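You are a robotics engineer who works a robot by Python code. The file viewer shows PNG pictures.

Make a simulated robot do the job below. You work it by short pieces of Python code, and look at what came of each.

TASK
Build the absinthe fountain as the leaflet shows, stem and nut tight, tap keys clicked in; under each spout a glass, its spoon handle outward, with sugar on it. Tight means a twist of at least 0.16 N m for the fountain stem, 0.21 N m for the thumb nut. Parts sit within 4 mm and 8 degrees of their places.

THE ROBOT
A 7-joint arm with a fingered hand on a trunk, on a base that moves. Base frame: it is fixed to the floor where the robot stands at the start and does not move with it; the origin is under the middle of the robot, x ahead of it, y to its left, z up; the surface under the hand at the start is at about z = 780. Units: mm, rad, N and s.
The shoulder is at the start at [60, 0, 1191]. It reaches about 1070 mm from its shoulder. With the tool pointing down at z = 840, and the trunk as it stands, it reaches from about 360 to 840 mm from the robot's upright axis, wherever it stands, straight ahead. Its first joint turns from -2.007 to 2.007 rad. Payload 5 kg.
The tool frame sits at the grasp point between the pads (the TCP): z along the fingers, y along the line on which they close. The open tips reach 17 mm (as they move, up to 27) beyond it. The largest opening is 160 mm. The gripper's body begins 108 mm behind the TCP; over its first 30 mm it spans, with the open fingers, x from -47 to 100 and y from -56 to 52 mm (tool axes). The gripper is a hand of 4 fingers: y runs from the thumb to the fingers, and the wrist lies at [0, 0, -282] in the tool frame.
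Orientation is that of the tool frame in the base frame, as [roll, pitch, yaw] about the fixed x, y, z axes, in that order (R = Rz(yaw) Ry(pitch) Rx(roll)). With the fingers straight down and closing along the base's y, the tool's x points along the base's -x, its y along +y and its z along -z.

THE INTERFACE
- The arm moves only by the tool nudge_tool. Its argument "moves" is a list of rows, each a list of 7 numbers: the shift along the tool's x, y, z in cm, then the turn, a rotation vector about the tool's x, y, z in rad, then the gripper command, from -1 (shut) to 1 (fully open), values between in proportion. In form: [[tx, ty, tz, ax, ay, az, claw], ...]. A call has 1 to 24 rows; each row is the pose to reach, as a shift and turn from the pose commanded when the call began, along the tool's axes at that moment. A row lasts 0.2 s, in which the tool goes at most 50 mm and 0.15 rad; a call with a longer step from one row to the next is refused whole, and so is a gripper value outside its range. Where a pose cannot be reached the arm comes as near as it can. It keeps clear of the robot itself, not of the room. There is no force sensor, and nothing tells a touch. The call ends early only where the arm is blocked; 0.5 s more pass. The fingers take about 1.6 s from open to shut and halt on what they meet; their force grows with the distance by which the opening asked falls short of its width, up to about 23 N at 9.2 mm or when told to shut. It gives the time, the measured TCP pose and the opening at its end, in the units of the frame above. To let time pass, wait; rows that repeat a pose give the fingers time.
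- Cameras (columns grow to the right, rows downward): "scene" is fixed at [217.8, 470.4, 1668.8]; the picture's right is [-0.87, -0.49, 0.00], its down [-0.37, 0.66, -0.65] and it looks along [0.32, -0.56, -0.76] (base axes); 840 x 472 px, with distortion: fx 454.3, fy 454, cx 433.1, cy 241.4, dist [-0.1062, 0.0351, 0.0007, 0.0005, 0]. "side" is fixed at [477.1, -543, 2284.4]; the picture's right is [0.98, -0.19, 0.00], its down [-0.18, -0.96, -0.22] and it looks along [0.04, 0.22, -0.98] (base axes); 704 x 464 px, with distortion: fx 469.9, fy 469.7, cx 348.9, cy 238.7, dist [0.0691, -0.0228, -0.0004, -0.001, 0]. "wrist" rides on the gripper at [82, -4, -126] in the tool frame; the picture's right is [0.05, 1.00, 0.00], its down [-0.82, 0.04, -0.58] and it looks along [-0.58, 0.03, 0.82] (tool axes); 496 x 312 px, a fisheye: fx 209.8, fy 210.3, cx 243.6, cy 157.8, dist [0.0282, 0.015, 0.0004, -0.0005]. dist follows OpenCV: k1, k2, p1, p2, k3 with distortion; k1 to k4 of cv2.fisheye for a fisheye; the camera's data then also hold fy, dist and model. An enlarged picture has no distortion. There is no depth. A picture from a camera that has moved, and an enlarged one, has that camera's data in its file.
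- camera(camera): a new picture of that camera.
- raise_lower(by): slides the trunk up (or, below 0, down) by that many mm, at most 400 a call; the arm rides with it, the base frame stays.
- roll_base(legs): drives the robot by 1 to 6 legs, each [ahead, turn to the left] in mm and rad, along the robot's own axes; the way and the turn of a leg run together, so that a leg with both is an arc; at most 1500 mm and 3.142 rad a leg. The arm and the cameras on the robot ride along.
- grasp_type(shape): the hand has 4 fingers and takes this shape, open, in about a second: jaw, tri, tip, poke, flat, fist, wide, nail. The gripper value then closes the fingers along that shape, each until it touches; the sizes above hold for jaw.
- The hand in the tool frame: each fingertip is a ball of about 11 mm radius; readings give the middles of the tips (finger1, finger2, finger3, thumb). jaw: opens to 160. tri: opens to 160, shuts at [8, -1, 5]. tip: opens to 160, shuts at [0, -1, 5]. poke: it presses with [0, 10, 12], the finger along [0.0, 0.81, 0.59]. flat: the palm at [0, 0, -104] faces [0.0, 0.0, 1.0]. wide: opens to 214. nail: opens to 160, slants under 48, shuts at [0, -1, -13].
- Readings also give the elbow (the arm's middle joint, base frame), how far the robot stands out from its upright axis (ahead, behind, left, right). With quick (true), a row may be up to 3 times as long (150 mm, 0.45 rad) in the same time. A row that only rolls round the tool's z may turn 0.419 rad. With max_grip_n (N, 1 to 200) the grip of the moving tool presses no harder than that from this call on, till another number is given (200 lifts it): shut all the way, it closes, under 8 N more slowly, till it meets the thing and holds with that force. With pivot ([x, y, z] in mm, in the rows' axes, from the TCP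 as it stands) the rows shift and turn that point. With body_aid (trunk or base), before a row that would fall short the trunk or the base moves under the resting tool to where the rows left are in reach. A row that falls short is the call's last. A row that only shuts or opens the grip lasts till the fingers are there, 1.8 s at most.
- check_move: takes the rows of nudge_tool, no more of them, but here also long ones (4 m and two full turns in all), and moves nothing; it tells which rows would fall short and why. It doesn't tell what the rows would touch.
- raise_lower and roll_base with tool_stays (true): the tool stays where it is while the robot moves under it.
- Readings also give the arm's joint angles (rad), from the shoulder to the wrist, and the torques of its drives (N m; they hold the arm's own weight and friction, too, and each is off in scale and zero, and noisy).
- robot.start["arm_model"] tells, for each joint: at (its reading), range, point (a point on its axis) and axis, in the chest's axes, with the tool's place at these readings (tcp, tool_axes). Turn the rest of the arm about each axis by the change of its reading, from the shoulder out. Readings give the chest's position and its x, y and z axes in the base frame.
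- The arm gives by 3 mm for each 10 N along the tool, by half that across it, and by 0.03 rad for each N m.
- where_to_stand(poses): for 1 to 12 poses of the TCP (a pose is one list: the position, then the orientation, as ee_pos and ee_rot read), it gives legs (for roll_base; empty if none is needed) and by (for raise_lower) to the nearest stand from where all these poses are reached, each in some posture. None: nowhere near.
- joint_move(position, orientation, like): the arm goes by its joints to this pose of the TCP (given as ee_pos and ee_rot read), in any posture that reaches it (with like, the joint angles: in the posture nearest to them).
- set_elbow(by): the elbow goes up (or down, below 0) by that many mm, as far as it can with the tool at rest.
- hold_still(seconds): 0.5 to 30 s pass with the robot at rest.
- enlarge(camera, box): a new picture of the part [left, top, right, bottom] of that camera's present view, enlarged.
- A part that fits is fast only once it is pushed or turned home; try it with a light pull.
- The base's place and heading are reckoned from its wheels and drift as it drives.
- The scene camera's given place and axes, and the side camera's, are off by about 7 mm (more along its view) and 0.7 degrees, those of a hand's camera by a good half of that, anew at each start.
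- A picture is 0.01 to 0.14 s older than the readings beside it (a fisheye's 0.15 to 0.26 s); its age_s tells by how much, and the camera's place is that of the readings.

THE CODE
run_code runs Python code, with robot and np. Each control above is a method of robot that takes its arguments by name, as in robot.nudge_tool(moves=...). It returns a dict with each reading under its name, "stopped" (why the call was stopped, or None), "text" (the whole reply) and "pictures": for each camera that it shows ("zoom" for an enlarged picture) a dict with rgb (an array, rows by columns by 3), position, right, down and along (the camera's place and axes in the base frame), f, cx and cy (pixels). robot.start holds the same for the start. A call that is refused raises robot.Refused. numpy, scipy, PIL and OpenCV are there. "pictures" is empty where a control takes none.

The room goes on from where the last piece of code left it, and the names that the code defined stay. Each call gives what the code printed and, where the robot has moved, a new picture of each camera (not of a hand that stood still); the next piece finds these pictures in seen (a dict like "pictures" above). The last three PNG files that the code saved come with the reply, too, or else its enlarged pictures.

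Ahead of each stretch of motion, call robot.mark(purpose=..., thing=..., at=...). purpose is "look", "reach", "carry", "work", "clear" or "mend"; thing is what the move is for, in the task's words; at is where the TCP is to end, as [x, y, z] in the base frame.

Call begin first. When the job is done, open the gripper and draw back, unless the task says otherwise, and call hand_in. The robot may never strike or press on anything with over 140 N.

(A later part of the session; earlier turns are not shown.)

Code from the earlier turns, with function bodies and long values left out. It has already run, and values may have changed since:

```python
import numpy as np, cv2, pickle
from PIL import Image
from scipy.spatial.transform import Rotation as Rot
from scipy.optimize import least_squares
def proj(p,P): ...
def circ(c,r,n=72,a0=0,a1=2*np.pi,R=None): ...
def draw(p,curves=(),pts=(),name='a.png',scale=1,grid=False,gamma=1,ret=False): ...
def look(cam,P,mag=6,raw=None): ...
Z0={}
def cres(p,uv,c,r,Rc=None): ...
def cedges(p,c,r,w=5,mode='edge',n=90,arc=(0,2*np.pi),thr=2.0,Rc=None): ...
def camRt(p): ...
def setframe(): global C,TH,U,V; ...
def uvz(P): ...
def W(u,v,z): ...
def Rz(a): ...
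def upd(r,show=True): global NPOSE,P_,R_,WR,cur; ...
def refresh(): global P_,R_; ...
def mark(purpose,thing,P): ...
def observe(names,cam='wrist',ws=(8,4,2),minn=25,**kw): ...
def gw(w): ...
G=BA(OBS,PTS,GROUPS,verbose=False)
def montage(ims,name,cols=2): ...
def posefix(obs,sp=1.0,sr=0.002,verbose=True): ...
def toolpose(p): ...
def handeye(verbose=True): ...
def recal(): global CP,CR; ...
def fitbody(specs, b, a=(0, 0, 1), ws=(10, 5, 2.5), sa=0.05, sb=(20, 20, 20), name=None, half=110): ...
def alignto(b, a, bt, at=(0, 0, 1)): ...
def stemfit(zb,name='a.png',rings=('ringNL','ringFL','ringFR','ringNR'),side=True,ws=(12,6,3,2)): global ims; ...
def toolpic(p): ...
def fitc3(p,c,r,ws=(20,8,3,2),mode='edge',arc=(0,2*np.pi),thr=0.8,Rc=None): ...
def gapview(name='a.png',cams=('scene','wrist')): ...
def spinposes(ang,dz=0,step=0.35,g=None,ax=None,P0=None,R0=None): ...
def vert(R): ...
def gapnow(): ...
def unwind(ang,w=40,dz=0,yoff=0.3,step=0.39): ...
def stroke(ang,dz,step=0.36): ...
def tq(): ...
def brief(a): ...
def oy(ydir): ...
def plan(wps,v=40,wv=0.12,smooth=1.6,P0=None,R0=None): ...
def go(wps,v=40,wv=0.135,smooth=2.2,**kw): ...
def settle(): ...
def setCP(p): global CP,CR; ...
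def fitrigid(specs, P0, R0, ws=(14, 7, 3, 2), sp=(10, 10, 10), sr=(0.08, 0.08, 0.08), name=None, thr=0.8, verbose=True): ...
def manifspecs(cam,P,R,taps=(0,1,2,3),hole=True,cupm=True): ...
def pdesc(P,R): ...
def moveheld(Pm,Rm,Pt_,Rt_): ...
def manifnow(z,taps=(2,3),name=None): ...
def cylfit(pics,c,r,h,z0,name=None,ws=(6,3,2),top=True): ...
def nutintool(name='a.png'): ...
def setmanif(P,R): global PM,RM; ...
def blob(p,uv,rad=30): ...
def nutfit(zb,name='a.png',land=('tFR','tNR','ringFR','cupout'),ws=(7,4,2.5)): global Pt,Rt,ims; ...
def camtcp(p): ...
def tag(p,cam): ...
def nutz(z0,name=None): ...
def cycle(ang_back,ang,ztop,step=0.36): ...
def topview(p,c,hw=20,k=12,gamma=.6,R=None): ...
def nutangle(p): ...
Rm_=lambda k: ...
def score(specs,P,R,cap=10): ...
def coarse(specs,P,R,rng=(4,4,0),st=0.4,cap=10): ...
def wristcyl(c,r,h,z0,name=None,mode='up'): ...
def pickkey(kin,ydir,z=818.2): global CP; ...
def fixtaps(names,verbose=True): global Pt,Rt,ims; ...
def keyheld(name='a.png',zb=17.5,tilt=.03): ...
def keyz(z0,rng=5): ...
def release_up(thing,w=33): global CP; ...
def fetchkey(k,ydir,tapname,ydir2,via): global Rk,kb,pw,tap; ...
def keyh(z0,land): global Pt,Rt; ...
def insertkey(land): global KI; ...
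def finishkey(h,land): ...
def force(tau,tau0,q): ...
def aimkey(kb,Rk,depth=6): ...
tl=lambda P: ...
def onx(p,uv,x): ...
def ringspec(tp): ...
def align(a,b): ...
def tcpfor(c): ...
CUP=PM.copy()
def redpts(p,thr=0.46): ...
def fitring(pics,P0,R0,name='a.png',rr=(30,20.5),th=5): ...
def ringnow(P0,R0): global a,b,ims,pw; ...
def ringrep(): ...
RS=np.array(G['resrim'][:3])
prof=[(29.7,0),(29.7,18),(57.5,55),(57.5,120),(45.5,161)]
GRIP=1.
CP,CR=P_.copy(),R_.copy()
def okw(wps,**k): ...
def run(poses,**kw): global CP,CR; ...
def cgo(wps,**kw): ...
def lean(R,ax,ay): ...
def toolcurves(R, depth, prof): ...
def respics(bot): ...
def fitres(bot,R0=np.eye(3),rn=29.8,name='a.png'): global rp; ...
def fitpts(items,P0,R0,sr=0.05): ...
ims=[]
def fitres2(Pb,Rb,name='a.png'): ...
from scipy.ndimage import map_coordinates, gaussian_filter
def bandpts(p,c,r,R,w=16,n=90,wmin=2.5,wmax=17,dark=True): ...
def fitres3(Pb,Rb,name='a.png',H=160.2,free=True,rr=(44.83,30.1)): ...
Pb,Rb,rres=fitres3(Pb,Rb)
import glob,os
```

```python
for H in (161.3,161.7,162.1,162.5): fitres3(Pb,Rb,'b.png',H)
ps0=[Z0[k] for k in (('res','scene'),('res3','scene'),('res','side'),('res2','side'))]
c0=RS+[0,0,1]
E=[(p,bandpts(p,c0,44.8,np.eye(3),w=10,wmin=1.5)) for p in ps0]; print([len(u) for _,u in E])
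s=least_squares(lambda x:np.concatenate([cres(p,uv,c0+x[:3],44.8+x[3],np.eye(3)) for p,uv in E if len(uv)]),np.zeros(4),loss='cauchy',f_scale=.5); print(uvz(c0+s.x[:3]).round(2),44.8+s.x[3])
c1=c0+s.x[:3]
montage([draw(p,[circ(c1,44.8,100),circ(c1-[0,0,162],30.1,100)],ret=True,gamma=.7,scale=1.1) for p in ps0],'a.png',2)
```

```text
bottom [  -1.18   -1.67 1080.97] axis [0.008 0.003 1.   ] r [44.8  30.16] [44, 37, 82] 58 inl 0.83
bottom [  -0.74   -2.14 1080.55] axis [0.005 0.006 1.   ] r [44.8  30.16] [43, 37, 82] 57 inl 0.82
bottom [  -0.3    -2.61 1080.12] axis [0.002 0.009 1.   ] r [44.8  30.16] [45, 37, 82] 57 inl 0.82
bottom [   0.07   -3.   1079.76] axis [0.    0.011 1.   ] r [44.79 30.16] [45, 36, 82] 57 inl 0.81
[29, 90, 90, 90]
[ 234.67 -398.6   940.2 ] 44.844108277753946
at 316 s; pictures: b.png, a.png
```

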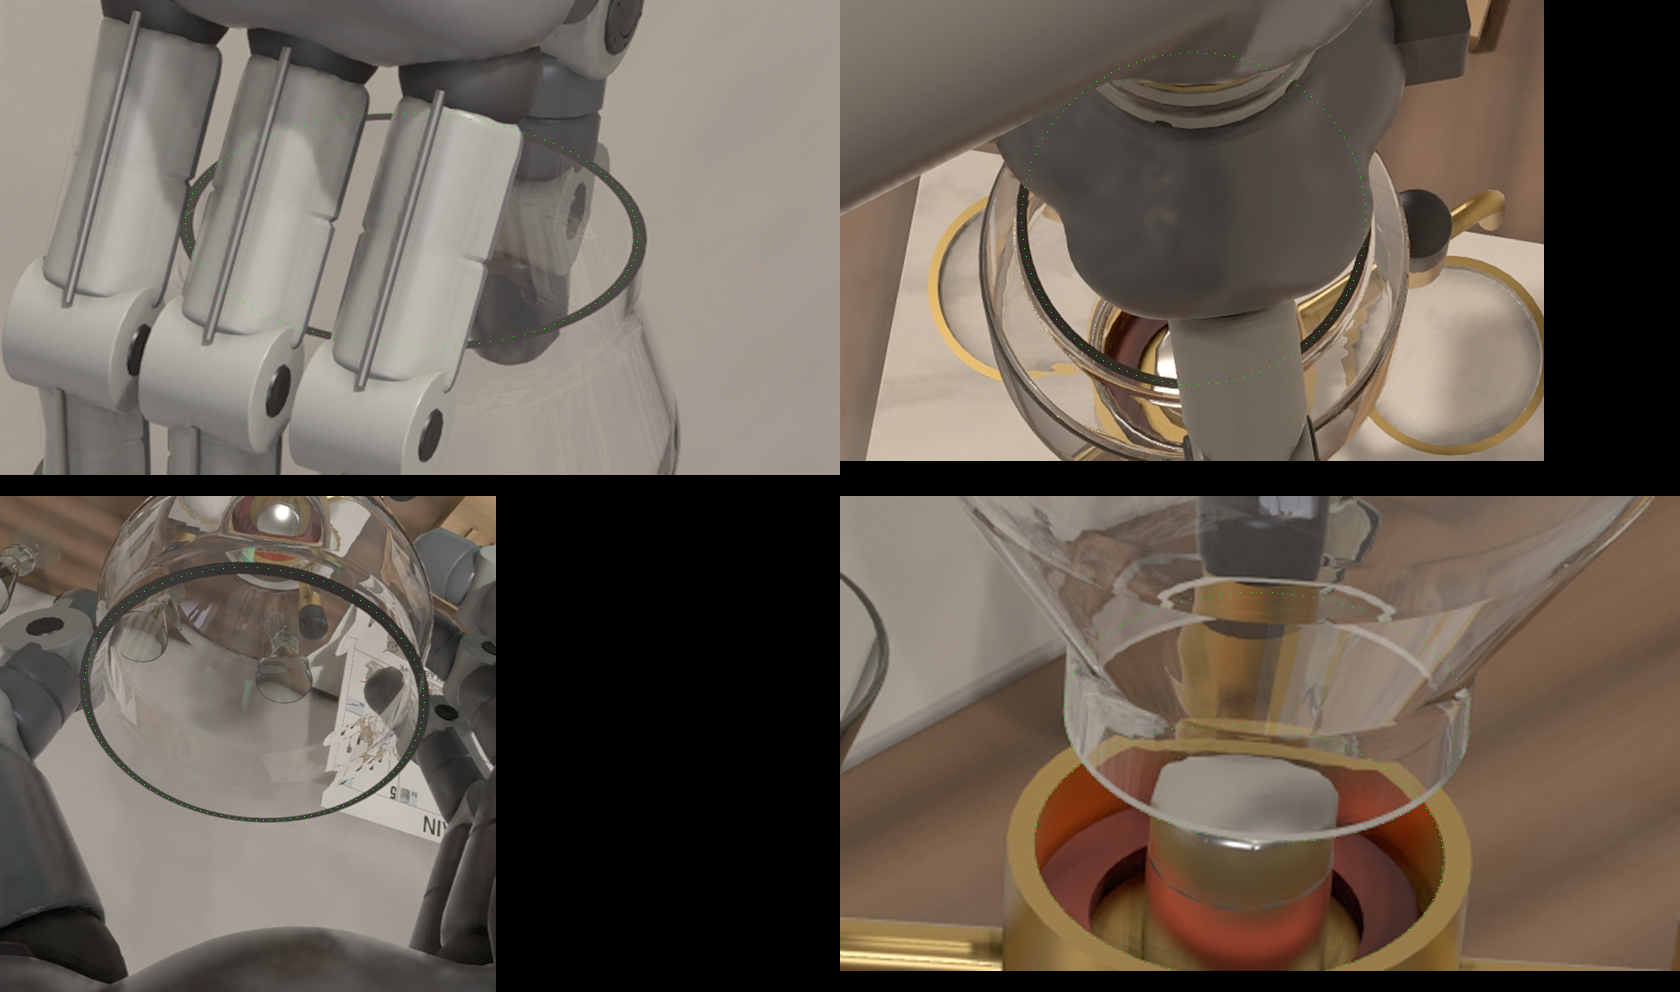

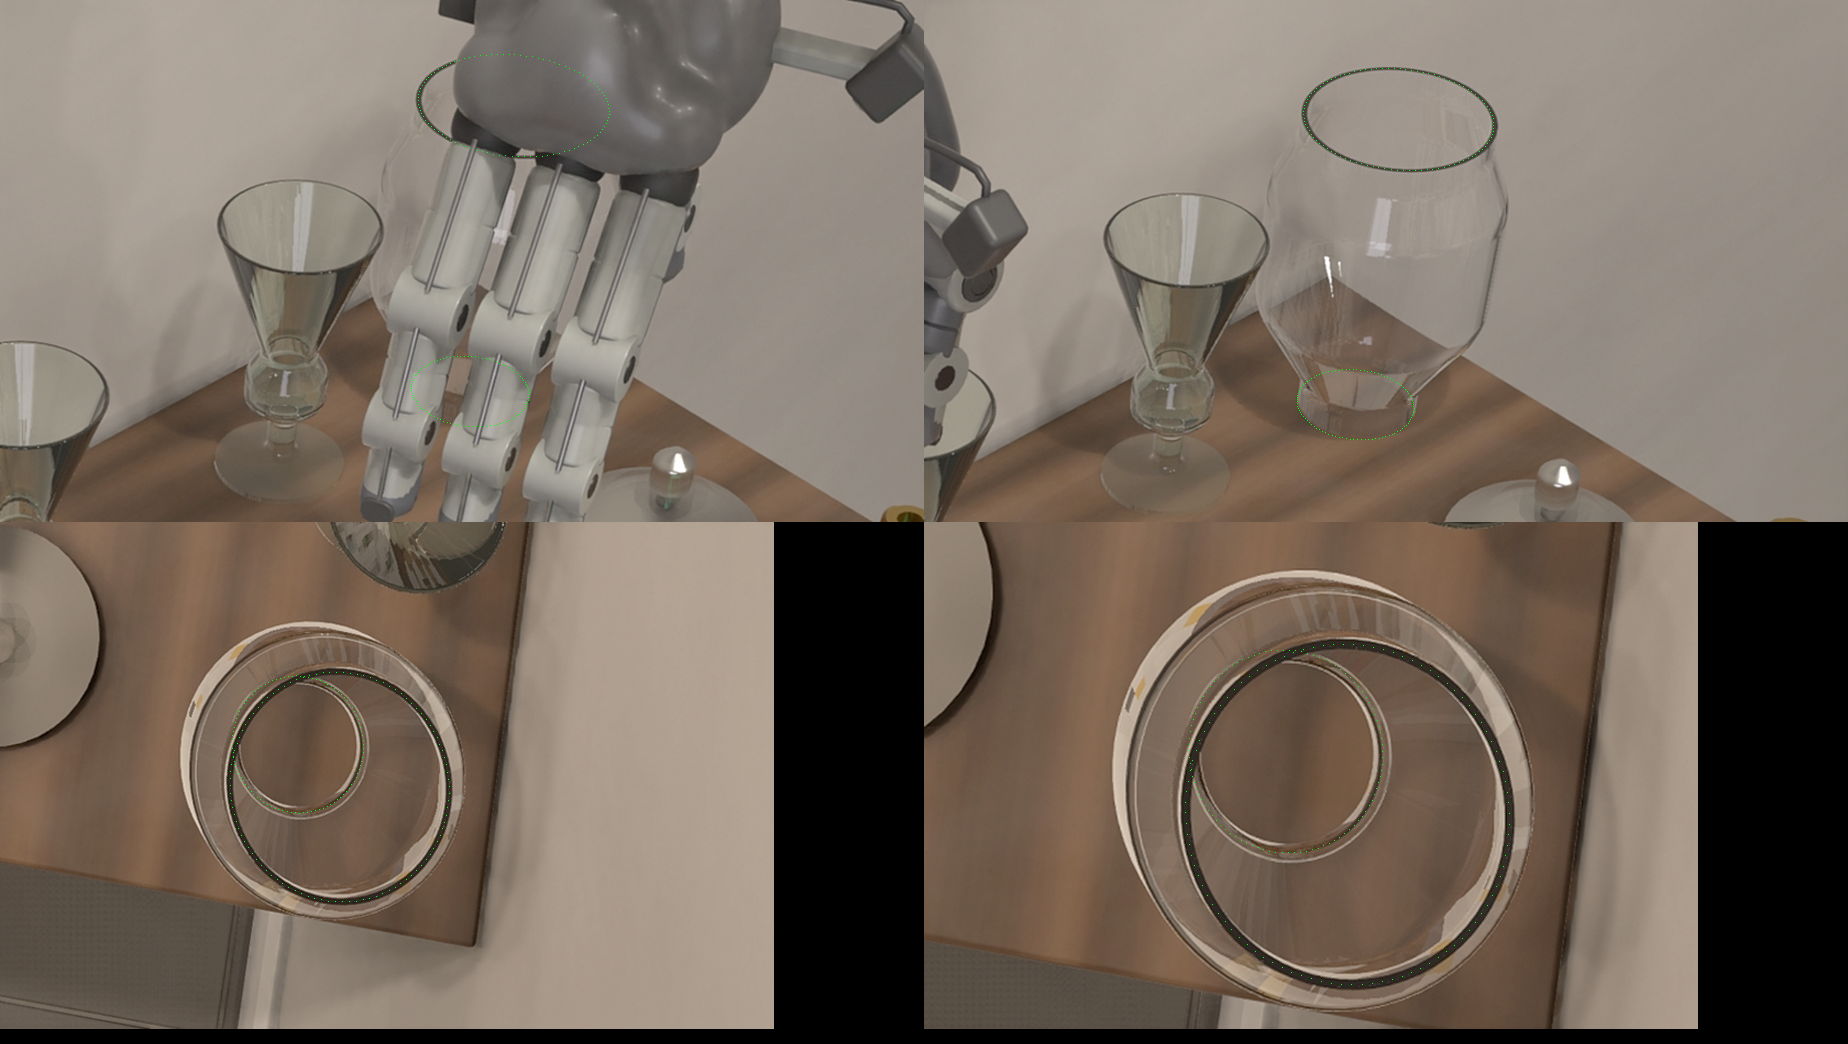

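```python
p=Z0[('res3','scene')]; cb=c1-[0,0,162]; t=camRt(p)[1]-cb; a0=np.arctan2(t[1],t[0])
for mode in ('edge','up','down'):
    En=cedges(p,cb,30.15,4,mode,60,(a0-1.4,a0+1.4),0.5,np.eye(3))
    if len(En):
        s=least_squares(lambda x:cres(p,En,cb+[0,0,x[0]],30.15,np.eye(3)),[0.],loss='cauchy',f_scale=.5); print(mode,len(En),162-s.x[0],(abs(s.fun)<.6).mean())
im=draw(p,[circ(cb,30.15,40)],ret=True,gamma=.7,scale=5); u=proj(p,cb)*5; im=np.array(im)[int(u[1]-350):int(u[1]+300),int(u[0]-450):int(u[0]+450)]; Image.fromarray(im).save('a.png')
```

```text
edge 57 161.93518990660888 0.2982456140350877
up 47 162.26751765269253 0.3404255319148936
down 42 160.73160717869553 0.7619047619047619
at 316 s; pictures: a.png
```

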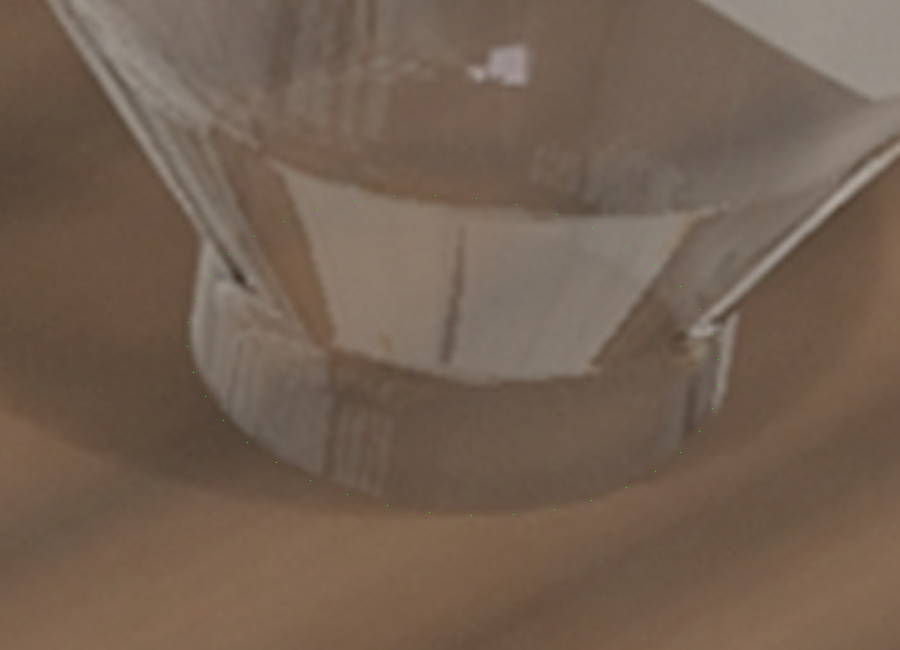

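```python
HR=161.3
Pb,Rb,_=fitres3(Pb,Rb,'b.png',HR)
Pn,Rn=moveheld(Pb,Rb,W(0.84,-0.29,1059.5),align(Rb[:,2],[0,0,1])@Rb)
cgo([(Pn+[0,0,8],Rn,None,7),(Pn,Rn,None,4)],alpha=0)
settle()
def resnow(bot):
    global ims,rp
    ims=[]; o=observe(['ringNL'],ws=(14,7,2.5),minn=30,thr=1)
    if o: posefix(o,sp=1.5,sr=.001)
    rp=respics(bot); return fitres3(bot,np.eye(3),'a.png',HR,False,(44.8,30.16))[:2]
Pb,Rb=resnow(W(0.84,-0.29,1059.5))
```

```text
bottom [  -1.18   -1.67 1080.97] axis [0.008 0.003 1.   ] r [44.8  30.16] [44, 37, 82] 58 inl 0.83
t 317.2 stop None uvz [   3.7    2.1 1172.1] ori z=[ 0.031 -0.064 -0.997] ydir=110.0 yz=-0.071 w 99.5 
  q [0.991, 0.717, 1.843, 2.023, -1.286, 1.705, -1.691] tau [-1.24, -9.77, 7.66, -11.7, -0.3, -0.1, -0.1]
  cmd [   2.1    1.5 1170.3] err [1.6 0.6 1.8] [-0.002  0.    -0.   ] rows 7 tips [0.1, 63.7, 6.9] [0.4, -66.7, 3.9]
ringNL wrist d [-1.5 -1.1] dr -0.11 90 0.13
posefix p196 [ 0.7  1.8 -0.2 -0.3  0.2  0.2] rms 0.16
bottom [   3.18   -0.75 1060.  ] axis [-0.008  0.005  1.   ] r [44.8  30.16] [48, 37, 82] 60 inl 0.82
at 318 s; pictures: scene, wrist, side, b.png, a.png
```

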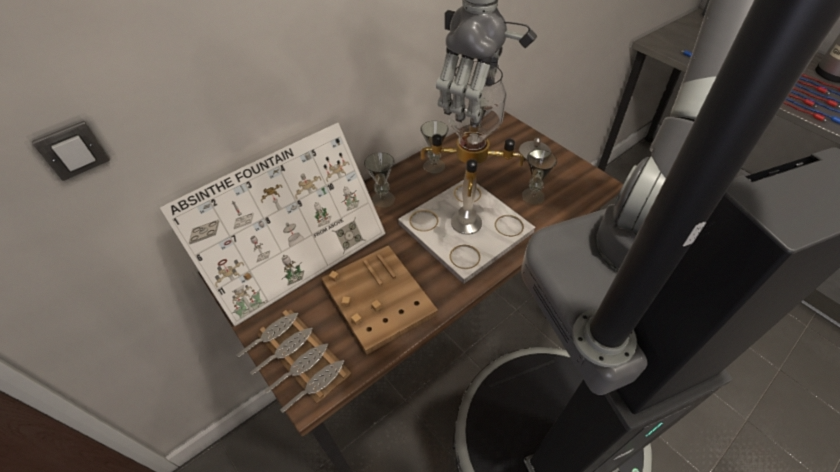

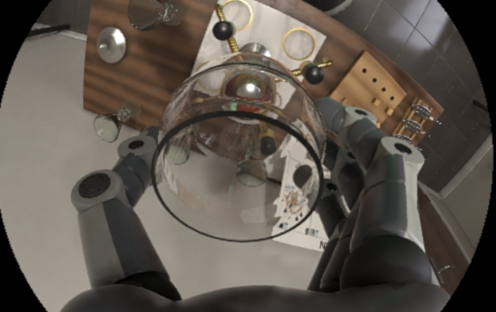

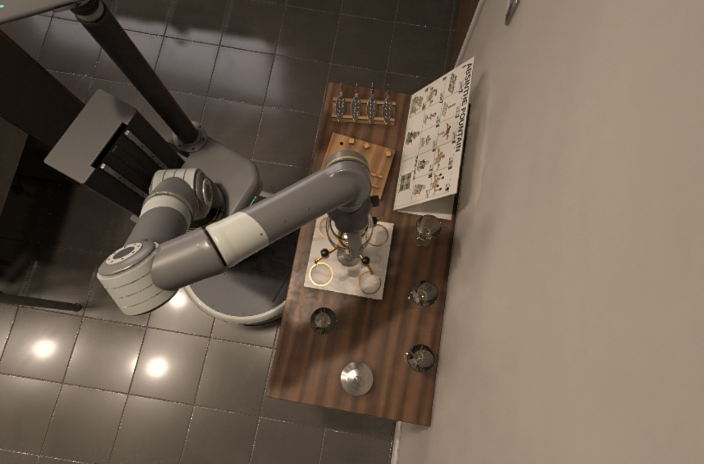

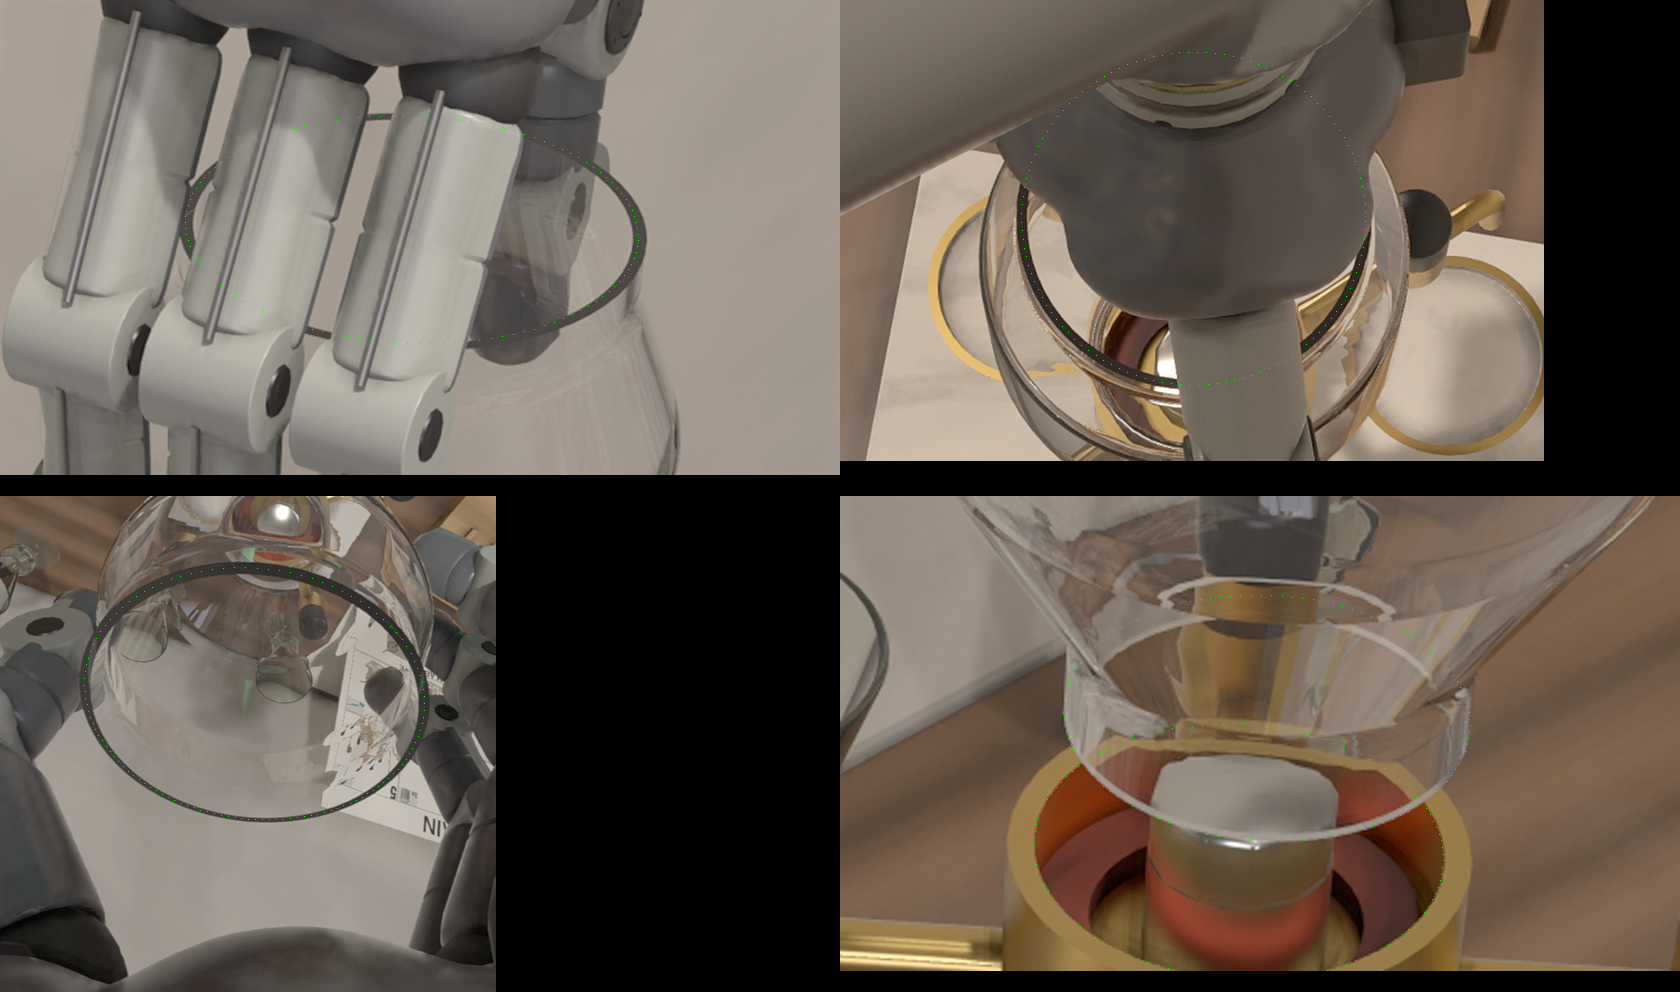

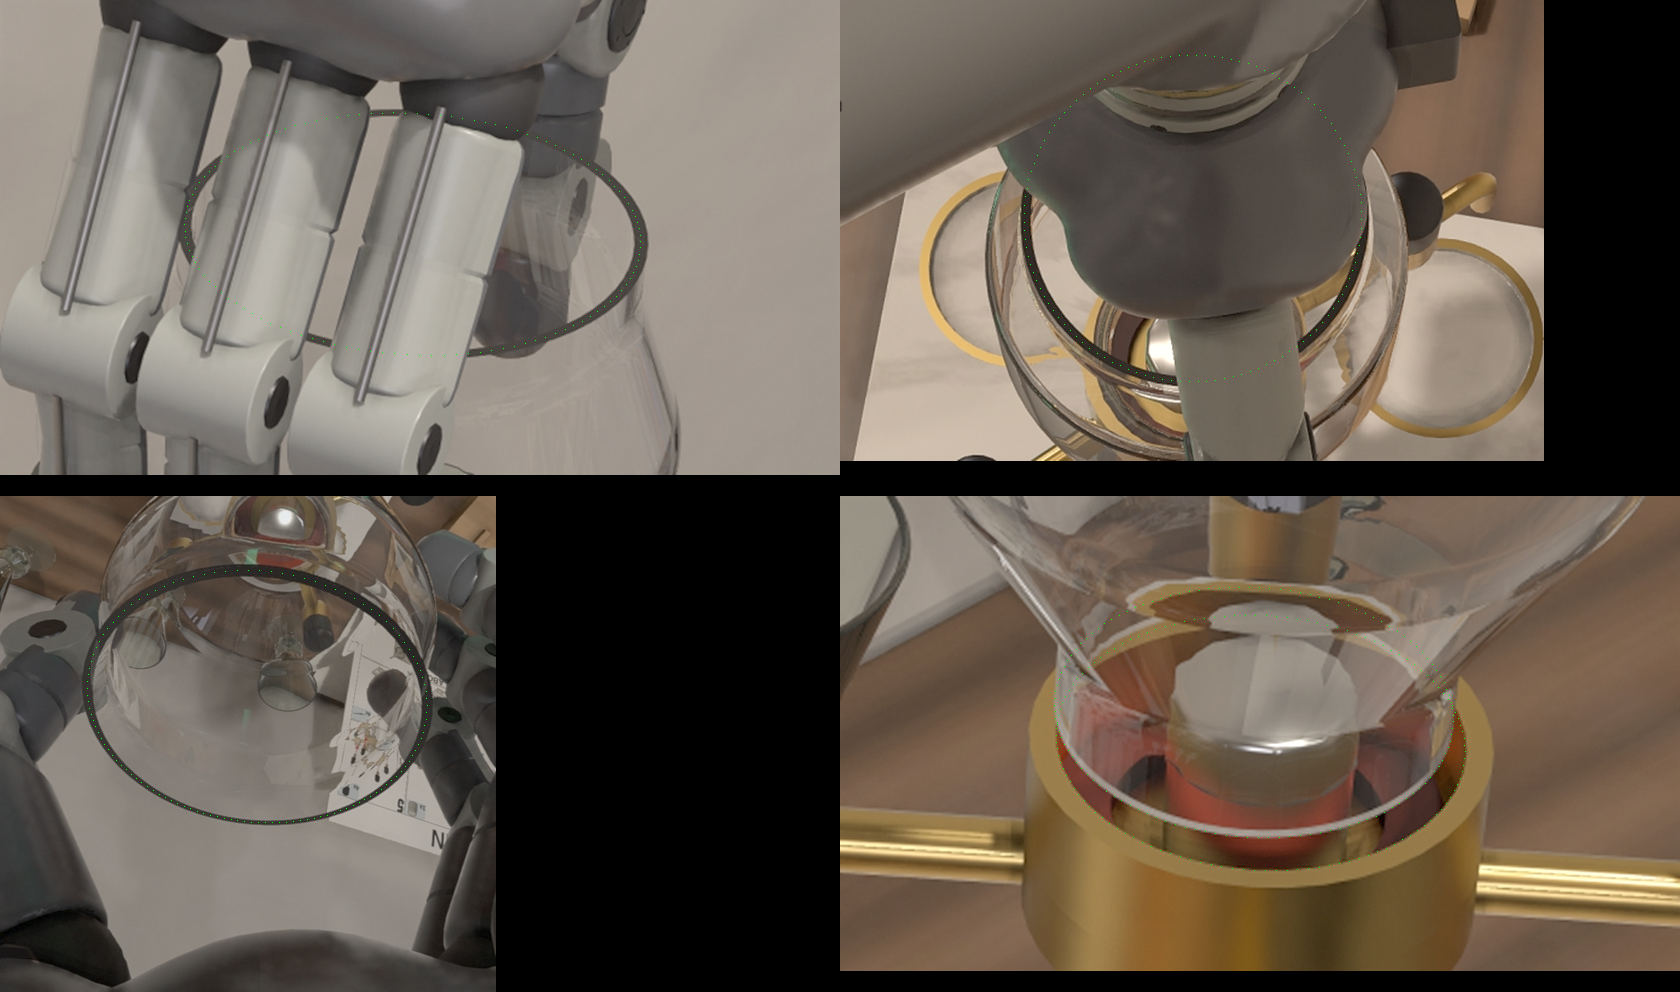

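```python
d=W(0.84,-0.29,0)-Pb; d[2]=0
tau0=np.array(cur['joint torques'])
P1=CP+d*0.9
run([(P1,CR,GRIP),(P1-[0,0,1],CR,GRIP),(P1-[0,0,3],CR,GRIP),(P1-[0,0,5.5],CR,GRIP),(P1-[0,0,8],CR,GRIP)],alpha=0)
print(force(np.array(cur['joint torques']),tau0,np.array(cur['joint angles'])))
settle()
Pb,Rb=resnow(W(0.84,-0.29,1052))
```

```text
t 319.0 stop None uvz [   1.     1.  1163.5] ori z=[ 0.031 -0.064 -0.997] ydir=110.0 yz=-0.071 w 99.5 
  q [0.993, 0.724, 1.84, 2.046, -1.288, 1.684, -1.672] tau [-1.25, -9.45, 8.36, -11.5, -0.36, -0.08, -0.06]
  cmd [  -0.     1.9 1162.3] err [ 1.  -0.9  1.2] [-0.002  0.    -0.   ] rows 5 tips [0.1, 63.7, 6.9] [0.4, -66.7, 3.9]
[-0.145 -0.24  -0.527]
ringNL wrist d [0.  0.8] dr -0.02 90 0.13
posefix p198 [-0.7 -0.  -0.1  0.  -0.1 -0.1] rms 0.17
bottom [   1.61   -1.92 1050.91] axis [-0.019  0.013  1.   ] r [44.8  30.16] [45, 38, 81] 39 inl 0.45
at 320 s; pictures: scene, wrist, side, a.png
```

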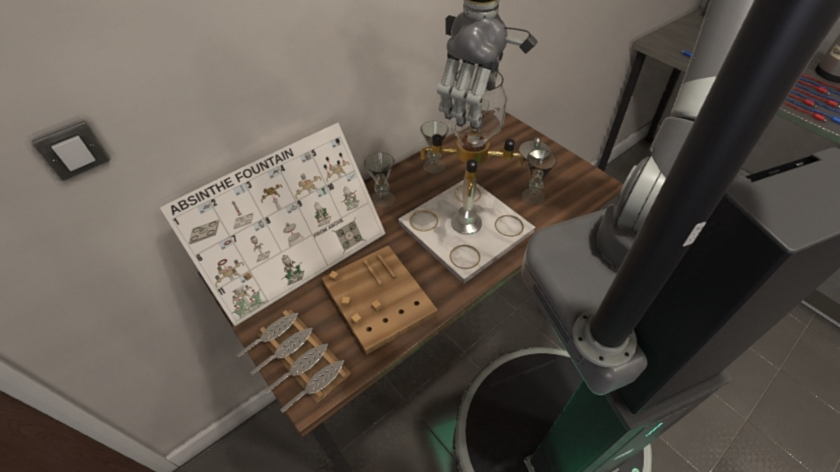

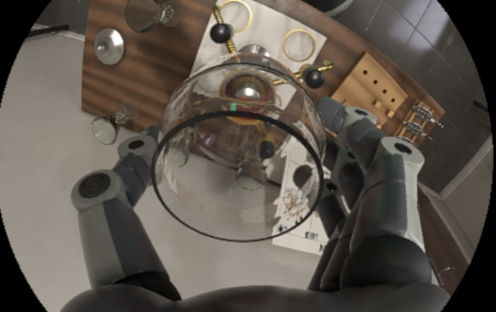

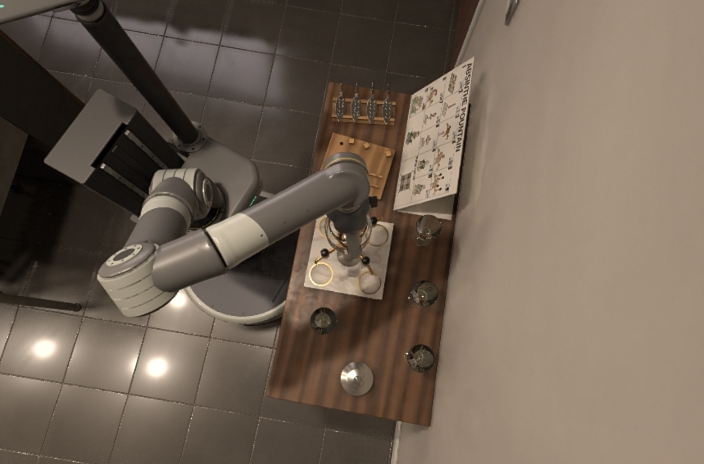

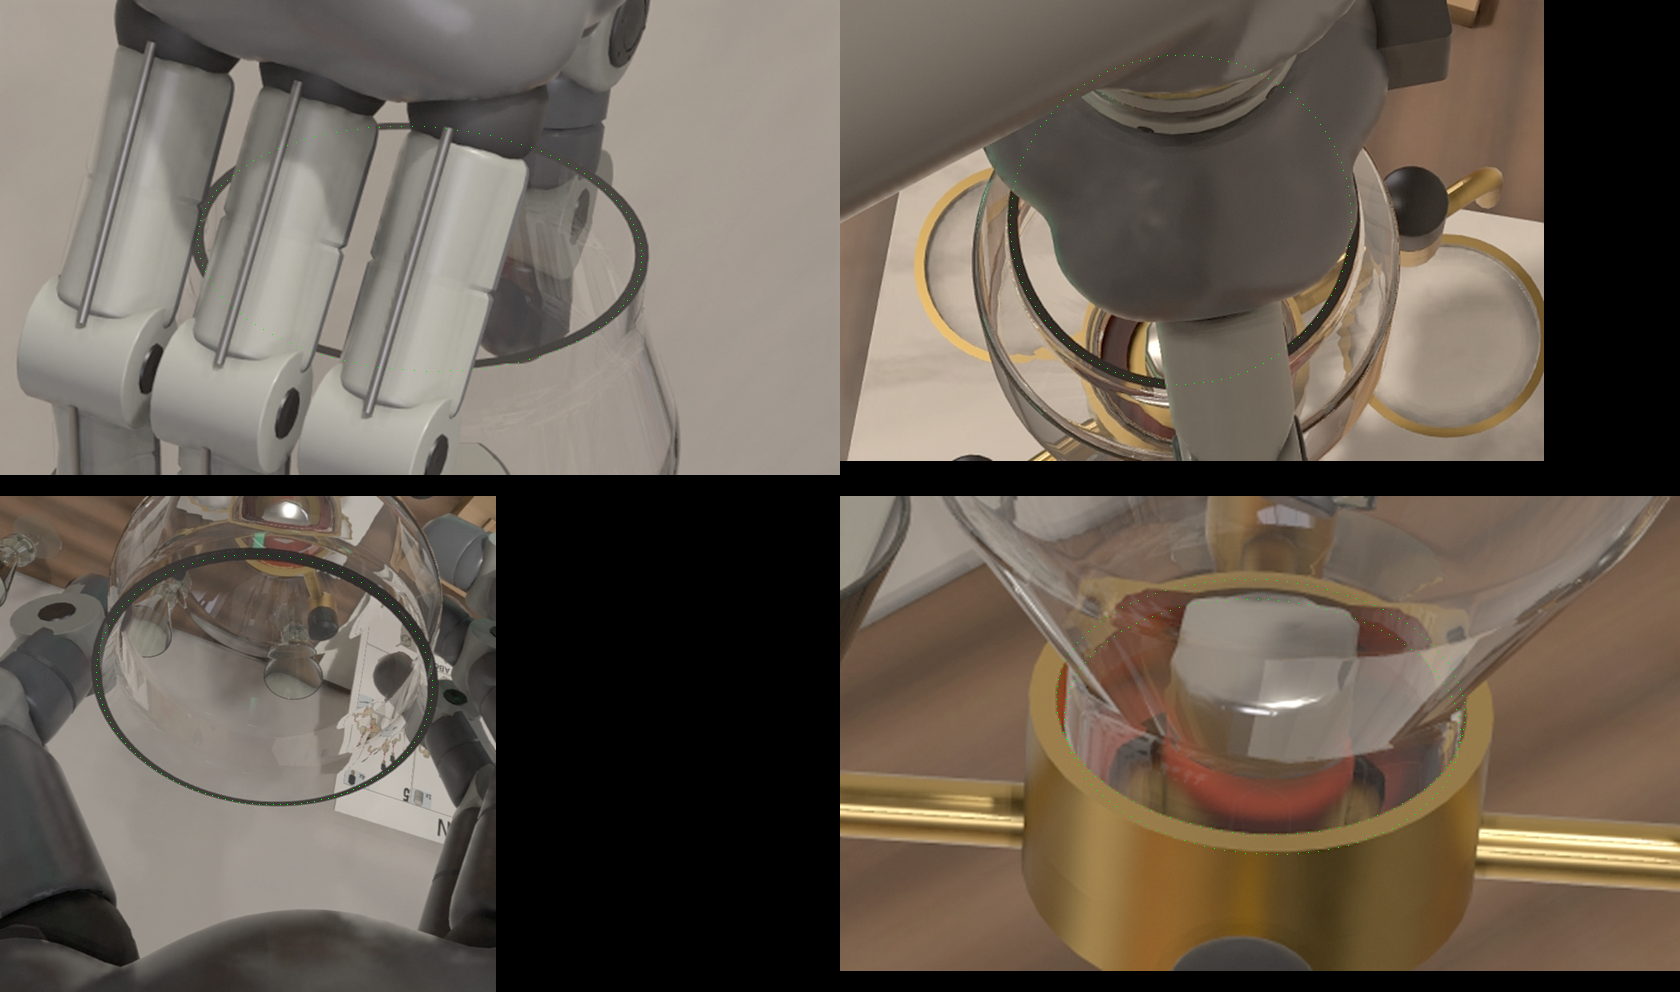

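```python
P1=CP+1.2*U-0.3*V
run([(P1-[0,0,z],CR,GRIP) for z in (2.5,5,7.5,9.5,10.2)],alpha=0)
print(force(np.array(cur['joint torques']),tau0,np.array(cur['joint angles'])))
settle()
def rimnow(c,name='a.png',wrist=True):
    global ims
    ps=[look('scene',c,10),look('side',c,9)]
    for it_ in range(2):
        E=[(p,bandpts(p,c,44.8,np.eye(3))) for p in ps]
        s=least_squares(lambda x:np.concatenate([cres(p,uv,c+x[:3],44.8,np.eye(3)) for p,uv in E if len(uv)]),np.zeros(3),loss='cauchy',f_scale=1.); c=c+s.x
    print('rim',uvz(c).round(2),[len(u) for _,u in E])
    montage([draw(p,[circ(c,44.8,100)],ret=True,gamma=.7) for p in ps]+[draw(look('scene',CUP,14),[],ret=True,gamma=.7)],name,2); return c
RIM=rimnow(W(0.5,-0.3,1204.2))
```

```text
t 320.7 stop None uvz [   2.4    1.7 1154.4] ori z=[ 0.033 -0.063 -0.997] ydir=110.0 yz=-0.071 w 99.0 
  q [0.983, 0.731, 1.819, 2.056, -1.292, 1.662, -1.655] tau [-1.73, -9.58, 5.92, -9.91, -0.09, -0.12, -0.22]
  cmd [   1.2    1.6 1152.1] err [1.2 0.1 2.3] [-0.001 -0.002 -0.   ] rows 5 tips [0.1, 63.7, 6.9] [-0.4, -68.3, 4.0]
[-0.195  0.289 -7.723]
rim [   1.07   -0.94 1203.67] [43, 40]
at 321 s; pictures: scene, wrist, side, a.png
```

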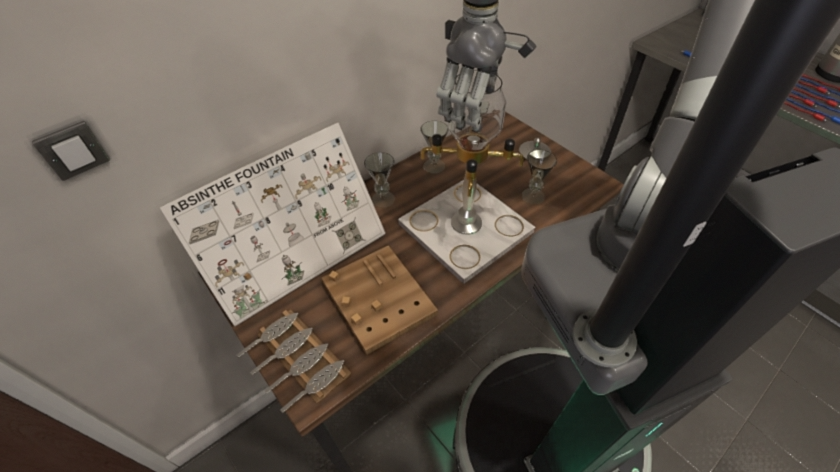

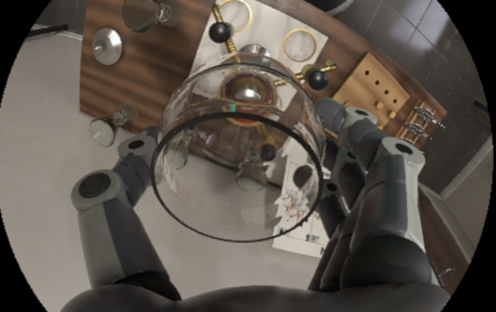

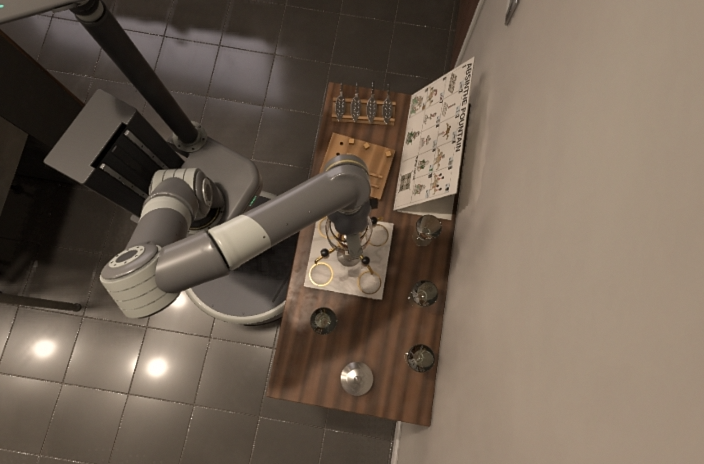

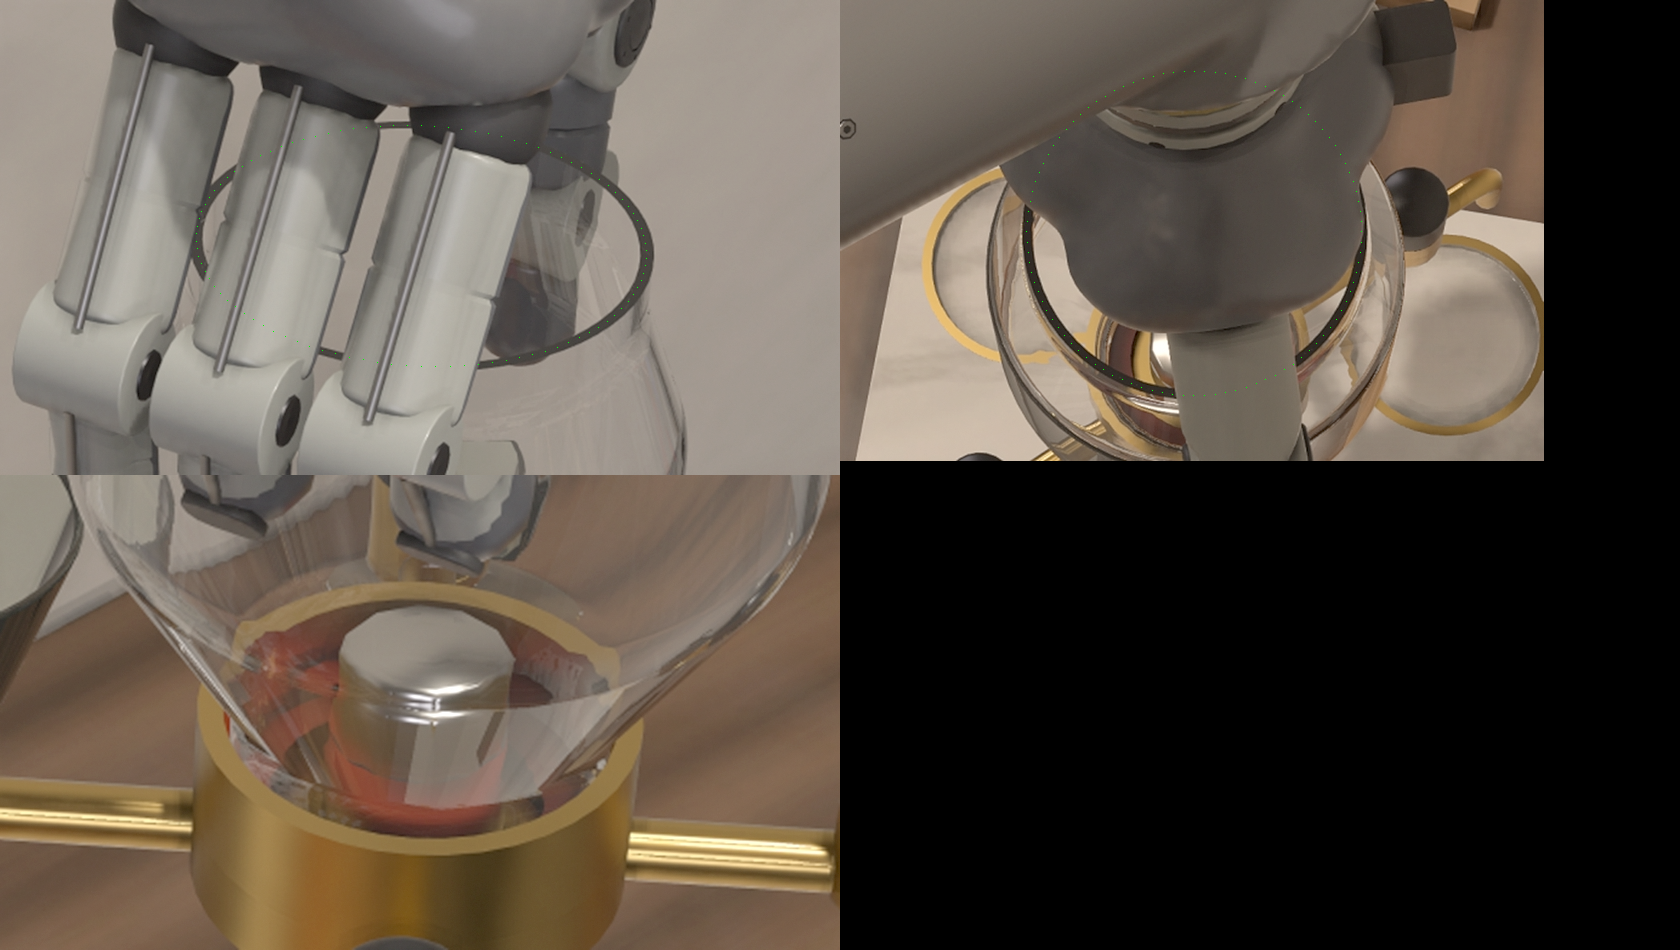

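```python
LD=np.array(G['lid'][:3]); print(uvz(LD),G['lid'][3])
b=look('scene',LD+[0,0,15],16); a=look('side',LD+[0,0,15],12); w0=Z0[('lid','wrist')]
lp=[(49.2,0),(10,22),(10,27),(10,42),(0,47)]
cs=[circ(LD+[0,0,h],max(r,.3),100) for r,h in lp]
montage([draw(q,cs,ret=True,gamma=.8,scale=1.1) for q in (b,a,w0,Z0[('lid','scene')])],'a.png',2)
```

```text
[  87.712 -374.003  790.145] 49.34983113511728
at 321 s; pictures: a.png
```

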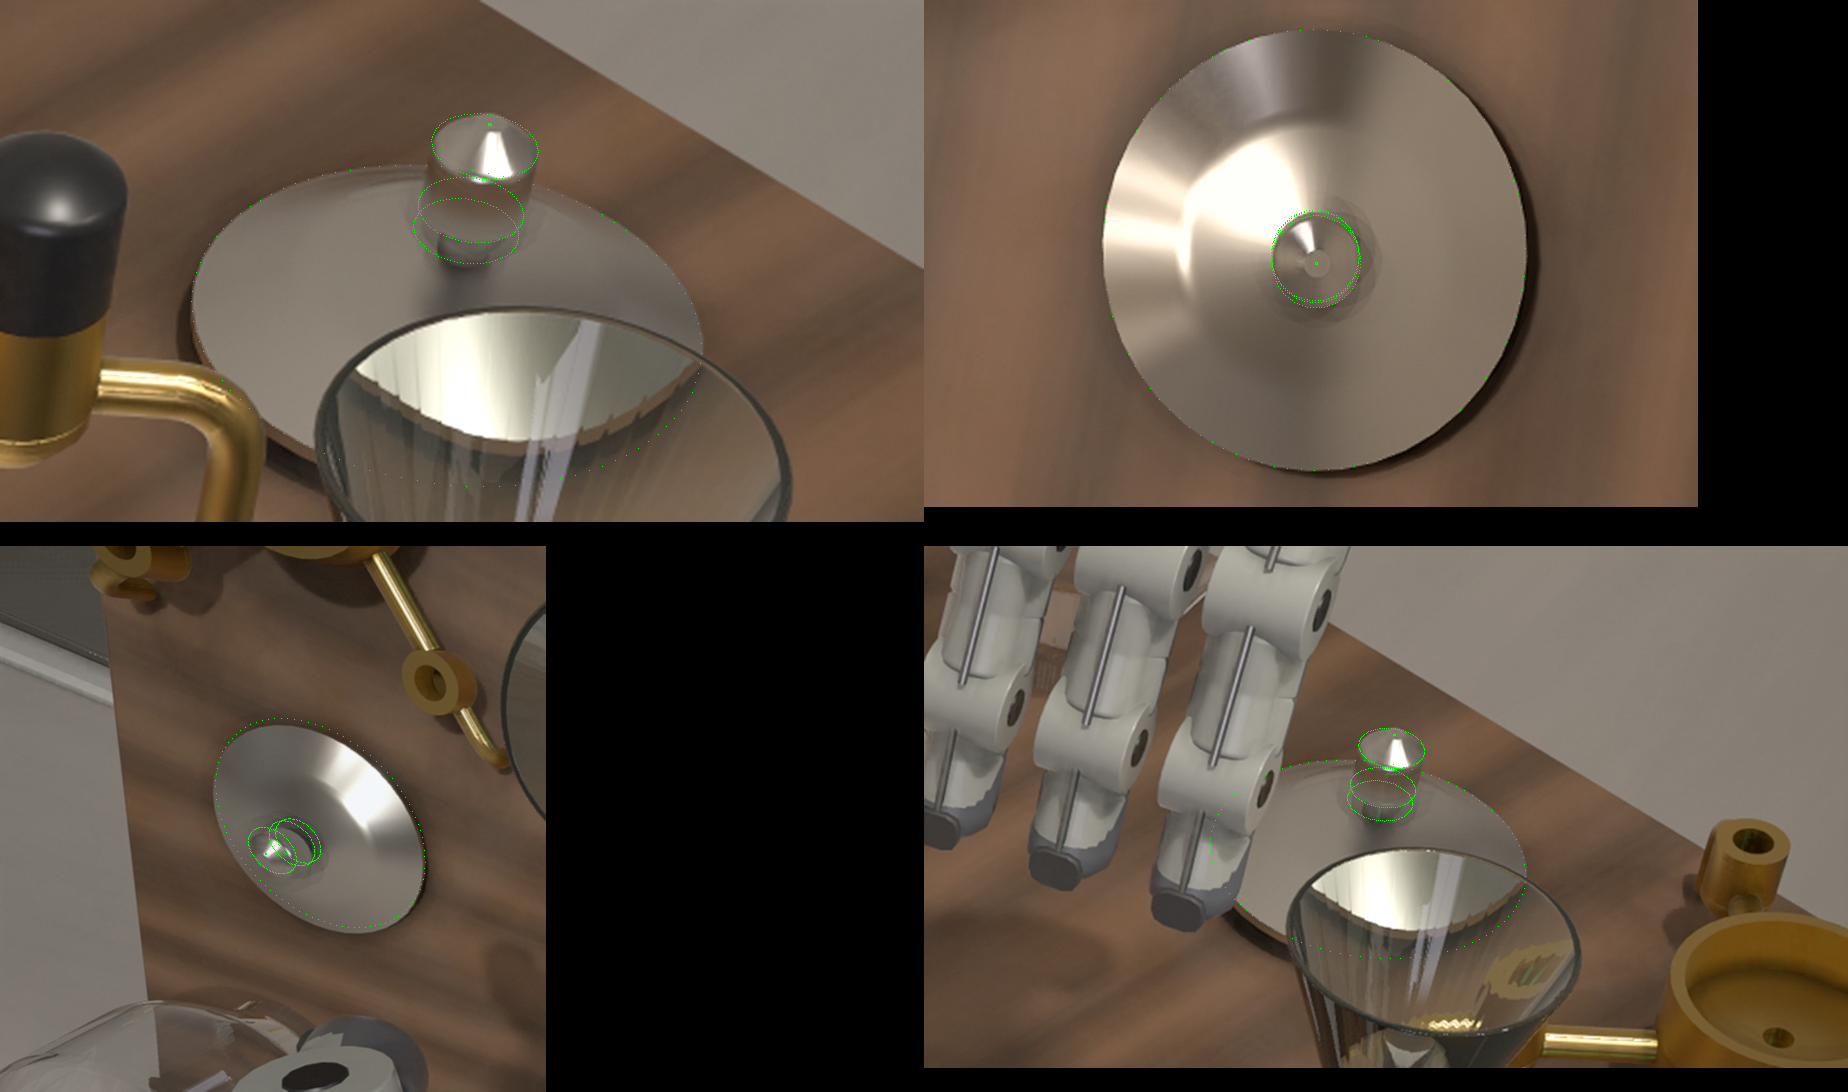

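```python
lu,lv,_=uvz(LD)
mark('clear','glass reservoir',W(1.2,1.6,1240))
run([(CP+[0,0,1.5],CR,gw(146))],alpha=0,max_grip_n=200)
Rl=oy(90)
wps=[(CP+[0,0,40],None,150,18),(W(3,-4,1243),lean(oy(108),3,0),140,25),(W(25,-115,1243),oy(100),80),(W(72,-295,1050),Rl,48),(W(lu,lv+1,900),Rl,44),(W(lu,lv+1,868),Rl,42,18)]
mark('reach','lid',W(lu,lv+1,829))
cgo(wps,alpha=.4)
settle(); print(cur['fingertips'])
pw=look('wrist',LD+[0,0,20],3); tp=toolpic(pw)
Pq,Rq=fitrigid([(tp,(0,0,0),49.35,'edge')],R_.T@(LD-P_),R_.T.copy(),ws=(14,7,3),sp=(10,10,1),sr=(.002,.002,.002)); print(Pq.round(1),'expected',(R_.T@(LD-P_)).round(1))
montage([draw(tp,[circ(Pq+Rq@[0,0,h],max(r,.3),100,R=Rq) for r,h in lp],ret=True,gamma=.8,scale=1.5)],'a.png',1)
RIM=rimnow(RIM,'b.png')
```

```text
t 321.9 stop None uvz [   2.6    1.6 1154.5] ori z=[ 0.033 -0.063 -0.997] ydir=110.0 yz=-0.071 w 102.6 
  q [0.981, 0.731, 1.819, 2.054, -1.292, 1.663, -1.656] tau [-1.4, -10.95, 7.19, -10.33, -0.26, -0.13, -0.04]
  cmd [   1.2    1.6 1153.6] err [1.4 0.  0.9] [-0.001 -0.002 -0.   ] rows 1 tips [0.1, 65.8, 6.3] [-0.4, -70.2, 4.6]
t 326.9 stop None uvz [  87.9 -371.6  866.9] ori z=[-0.004  0.006 -1.   ] ydir=90.0 yz=0.006 w 42.7 
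  q [0.993, 1.3, 1.162, 1.497, -1.653, 1.426, -1.934] tau [-1.21, -27.0, 10.57, -5.2, -0.17, -0.09, -0.03]
  cmd [  87.7 -373.   868. ] err [ 0.2  1.4 -1.1] [0.006 0.004 0.   ] rows 23 tips [0.3, 32.0, 6.3] [0.1, -33.7, 4.6]
[[29.8, 32.2, 7.7], [0.3, 32.0, 6.3], [-29.9, 32.6, 6.0], [0.1, -33.7, 4.6]]
  inliers to:41/41
[-1.5  0.1 76.3] expected [-0.3 -2.5 76.9]
rim [   1.23   -0.88 1203.95] [90, 86]
at 327 s; pictures: scene, wrist, side, a.png, b.png
```

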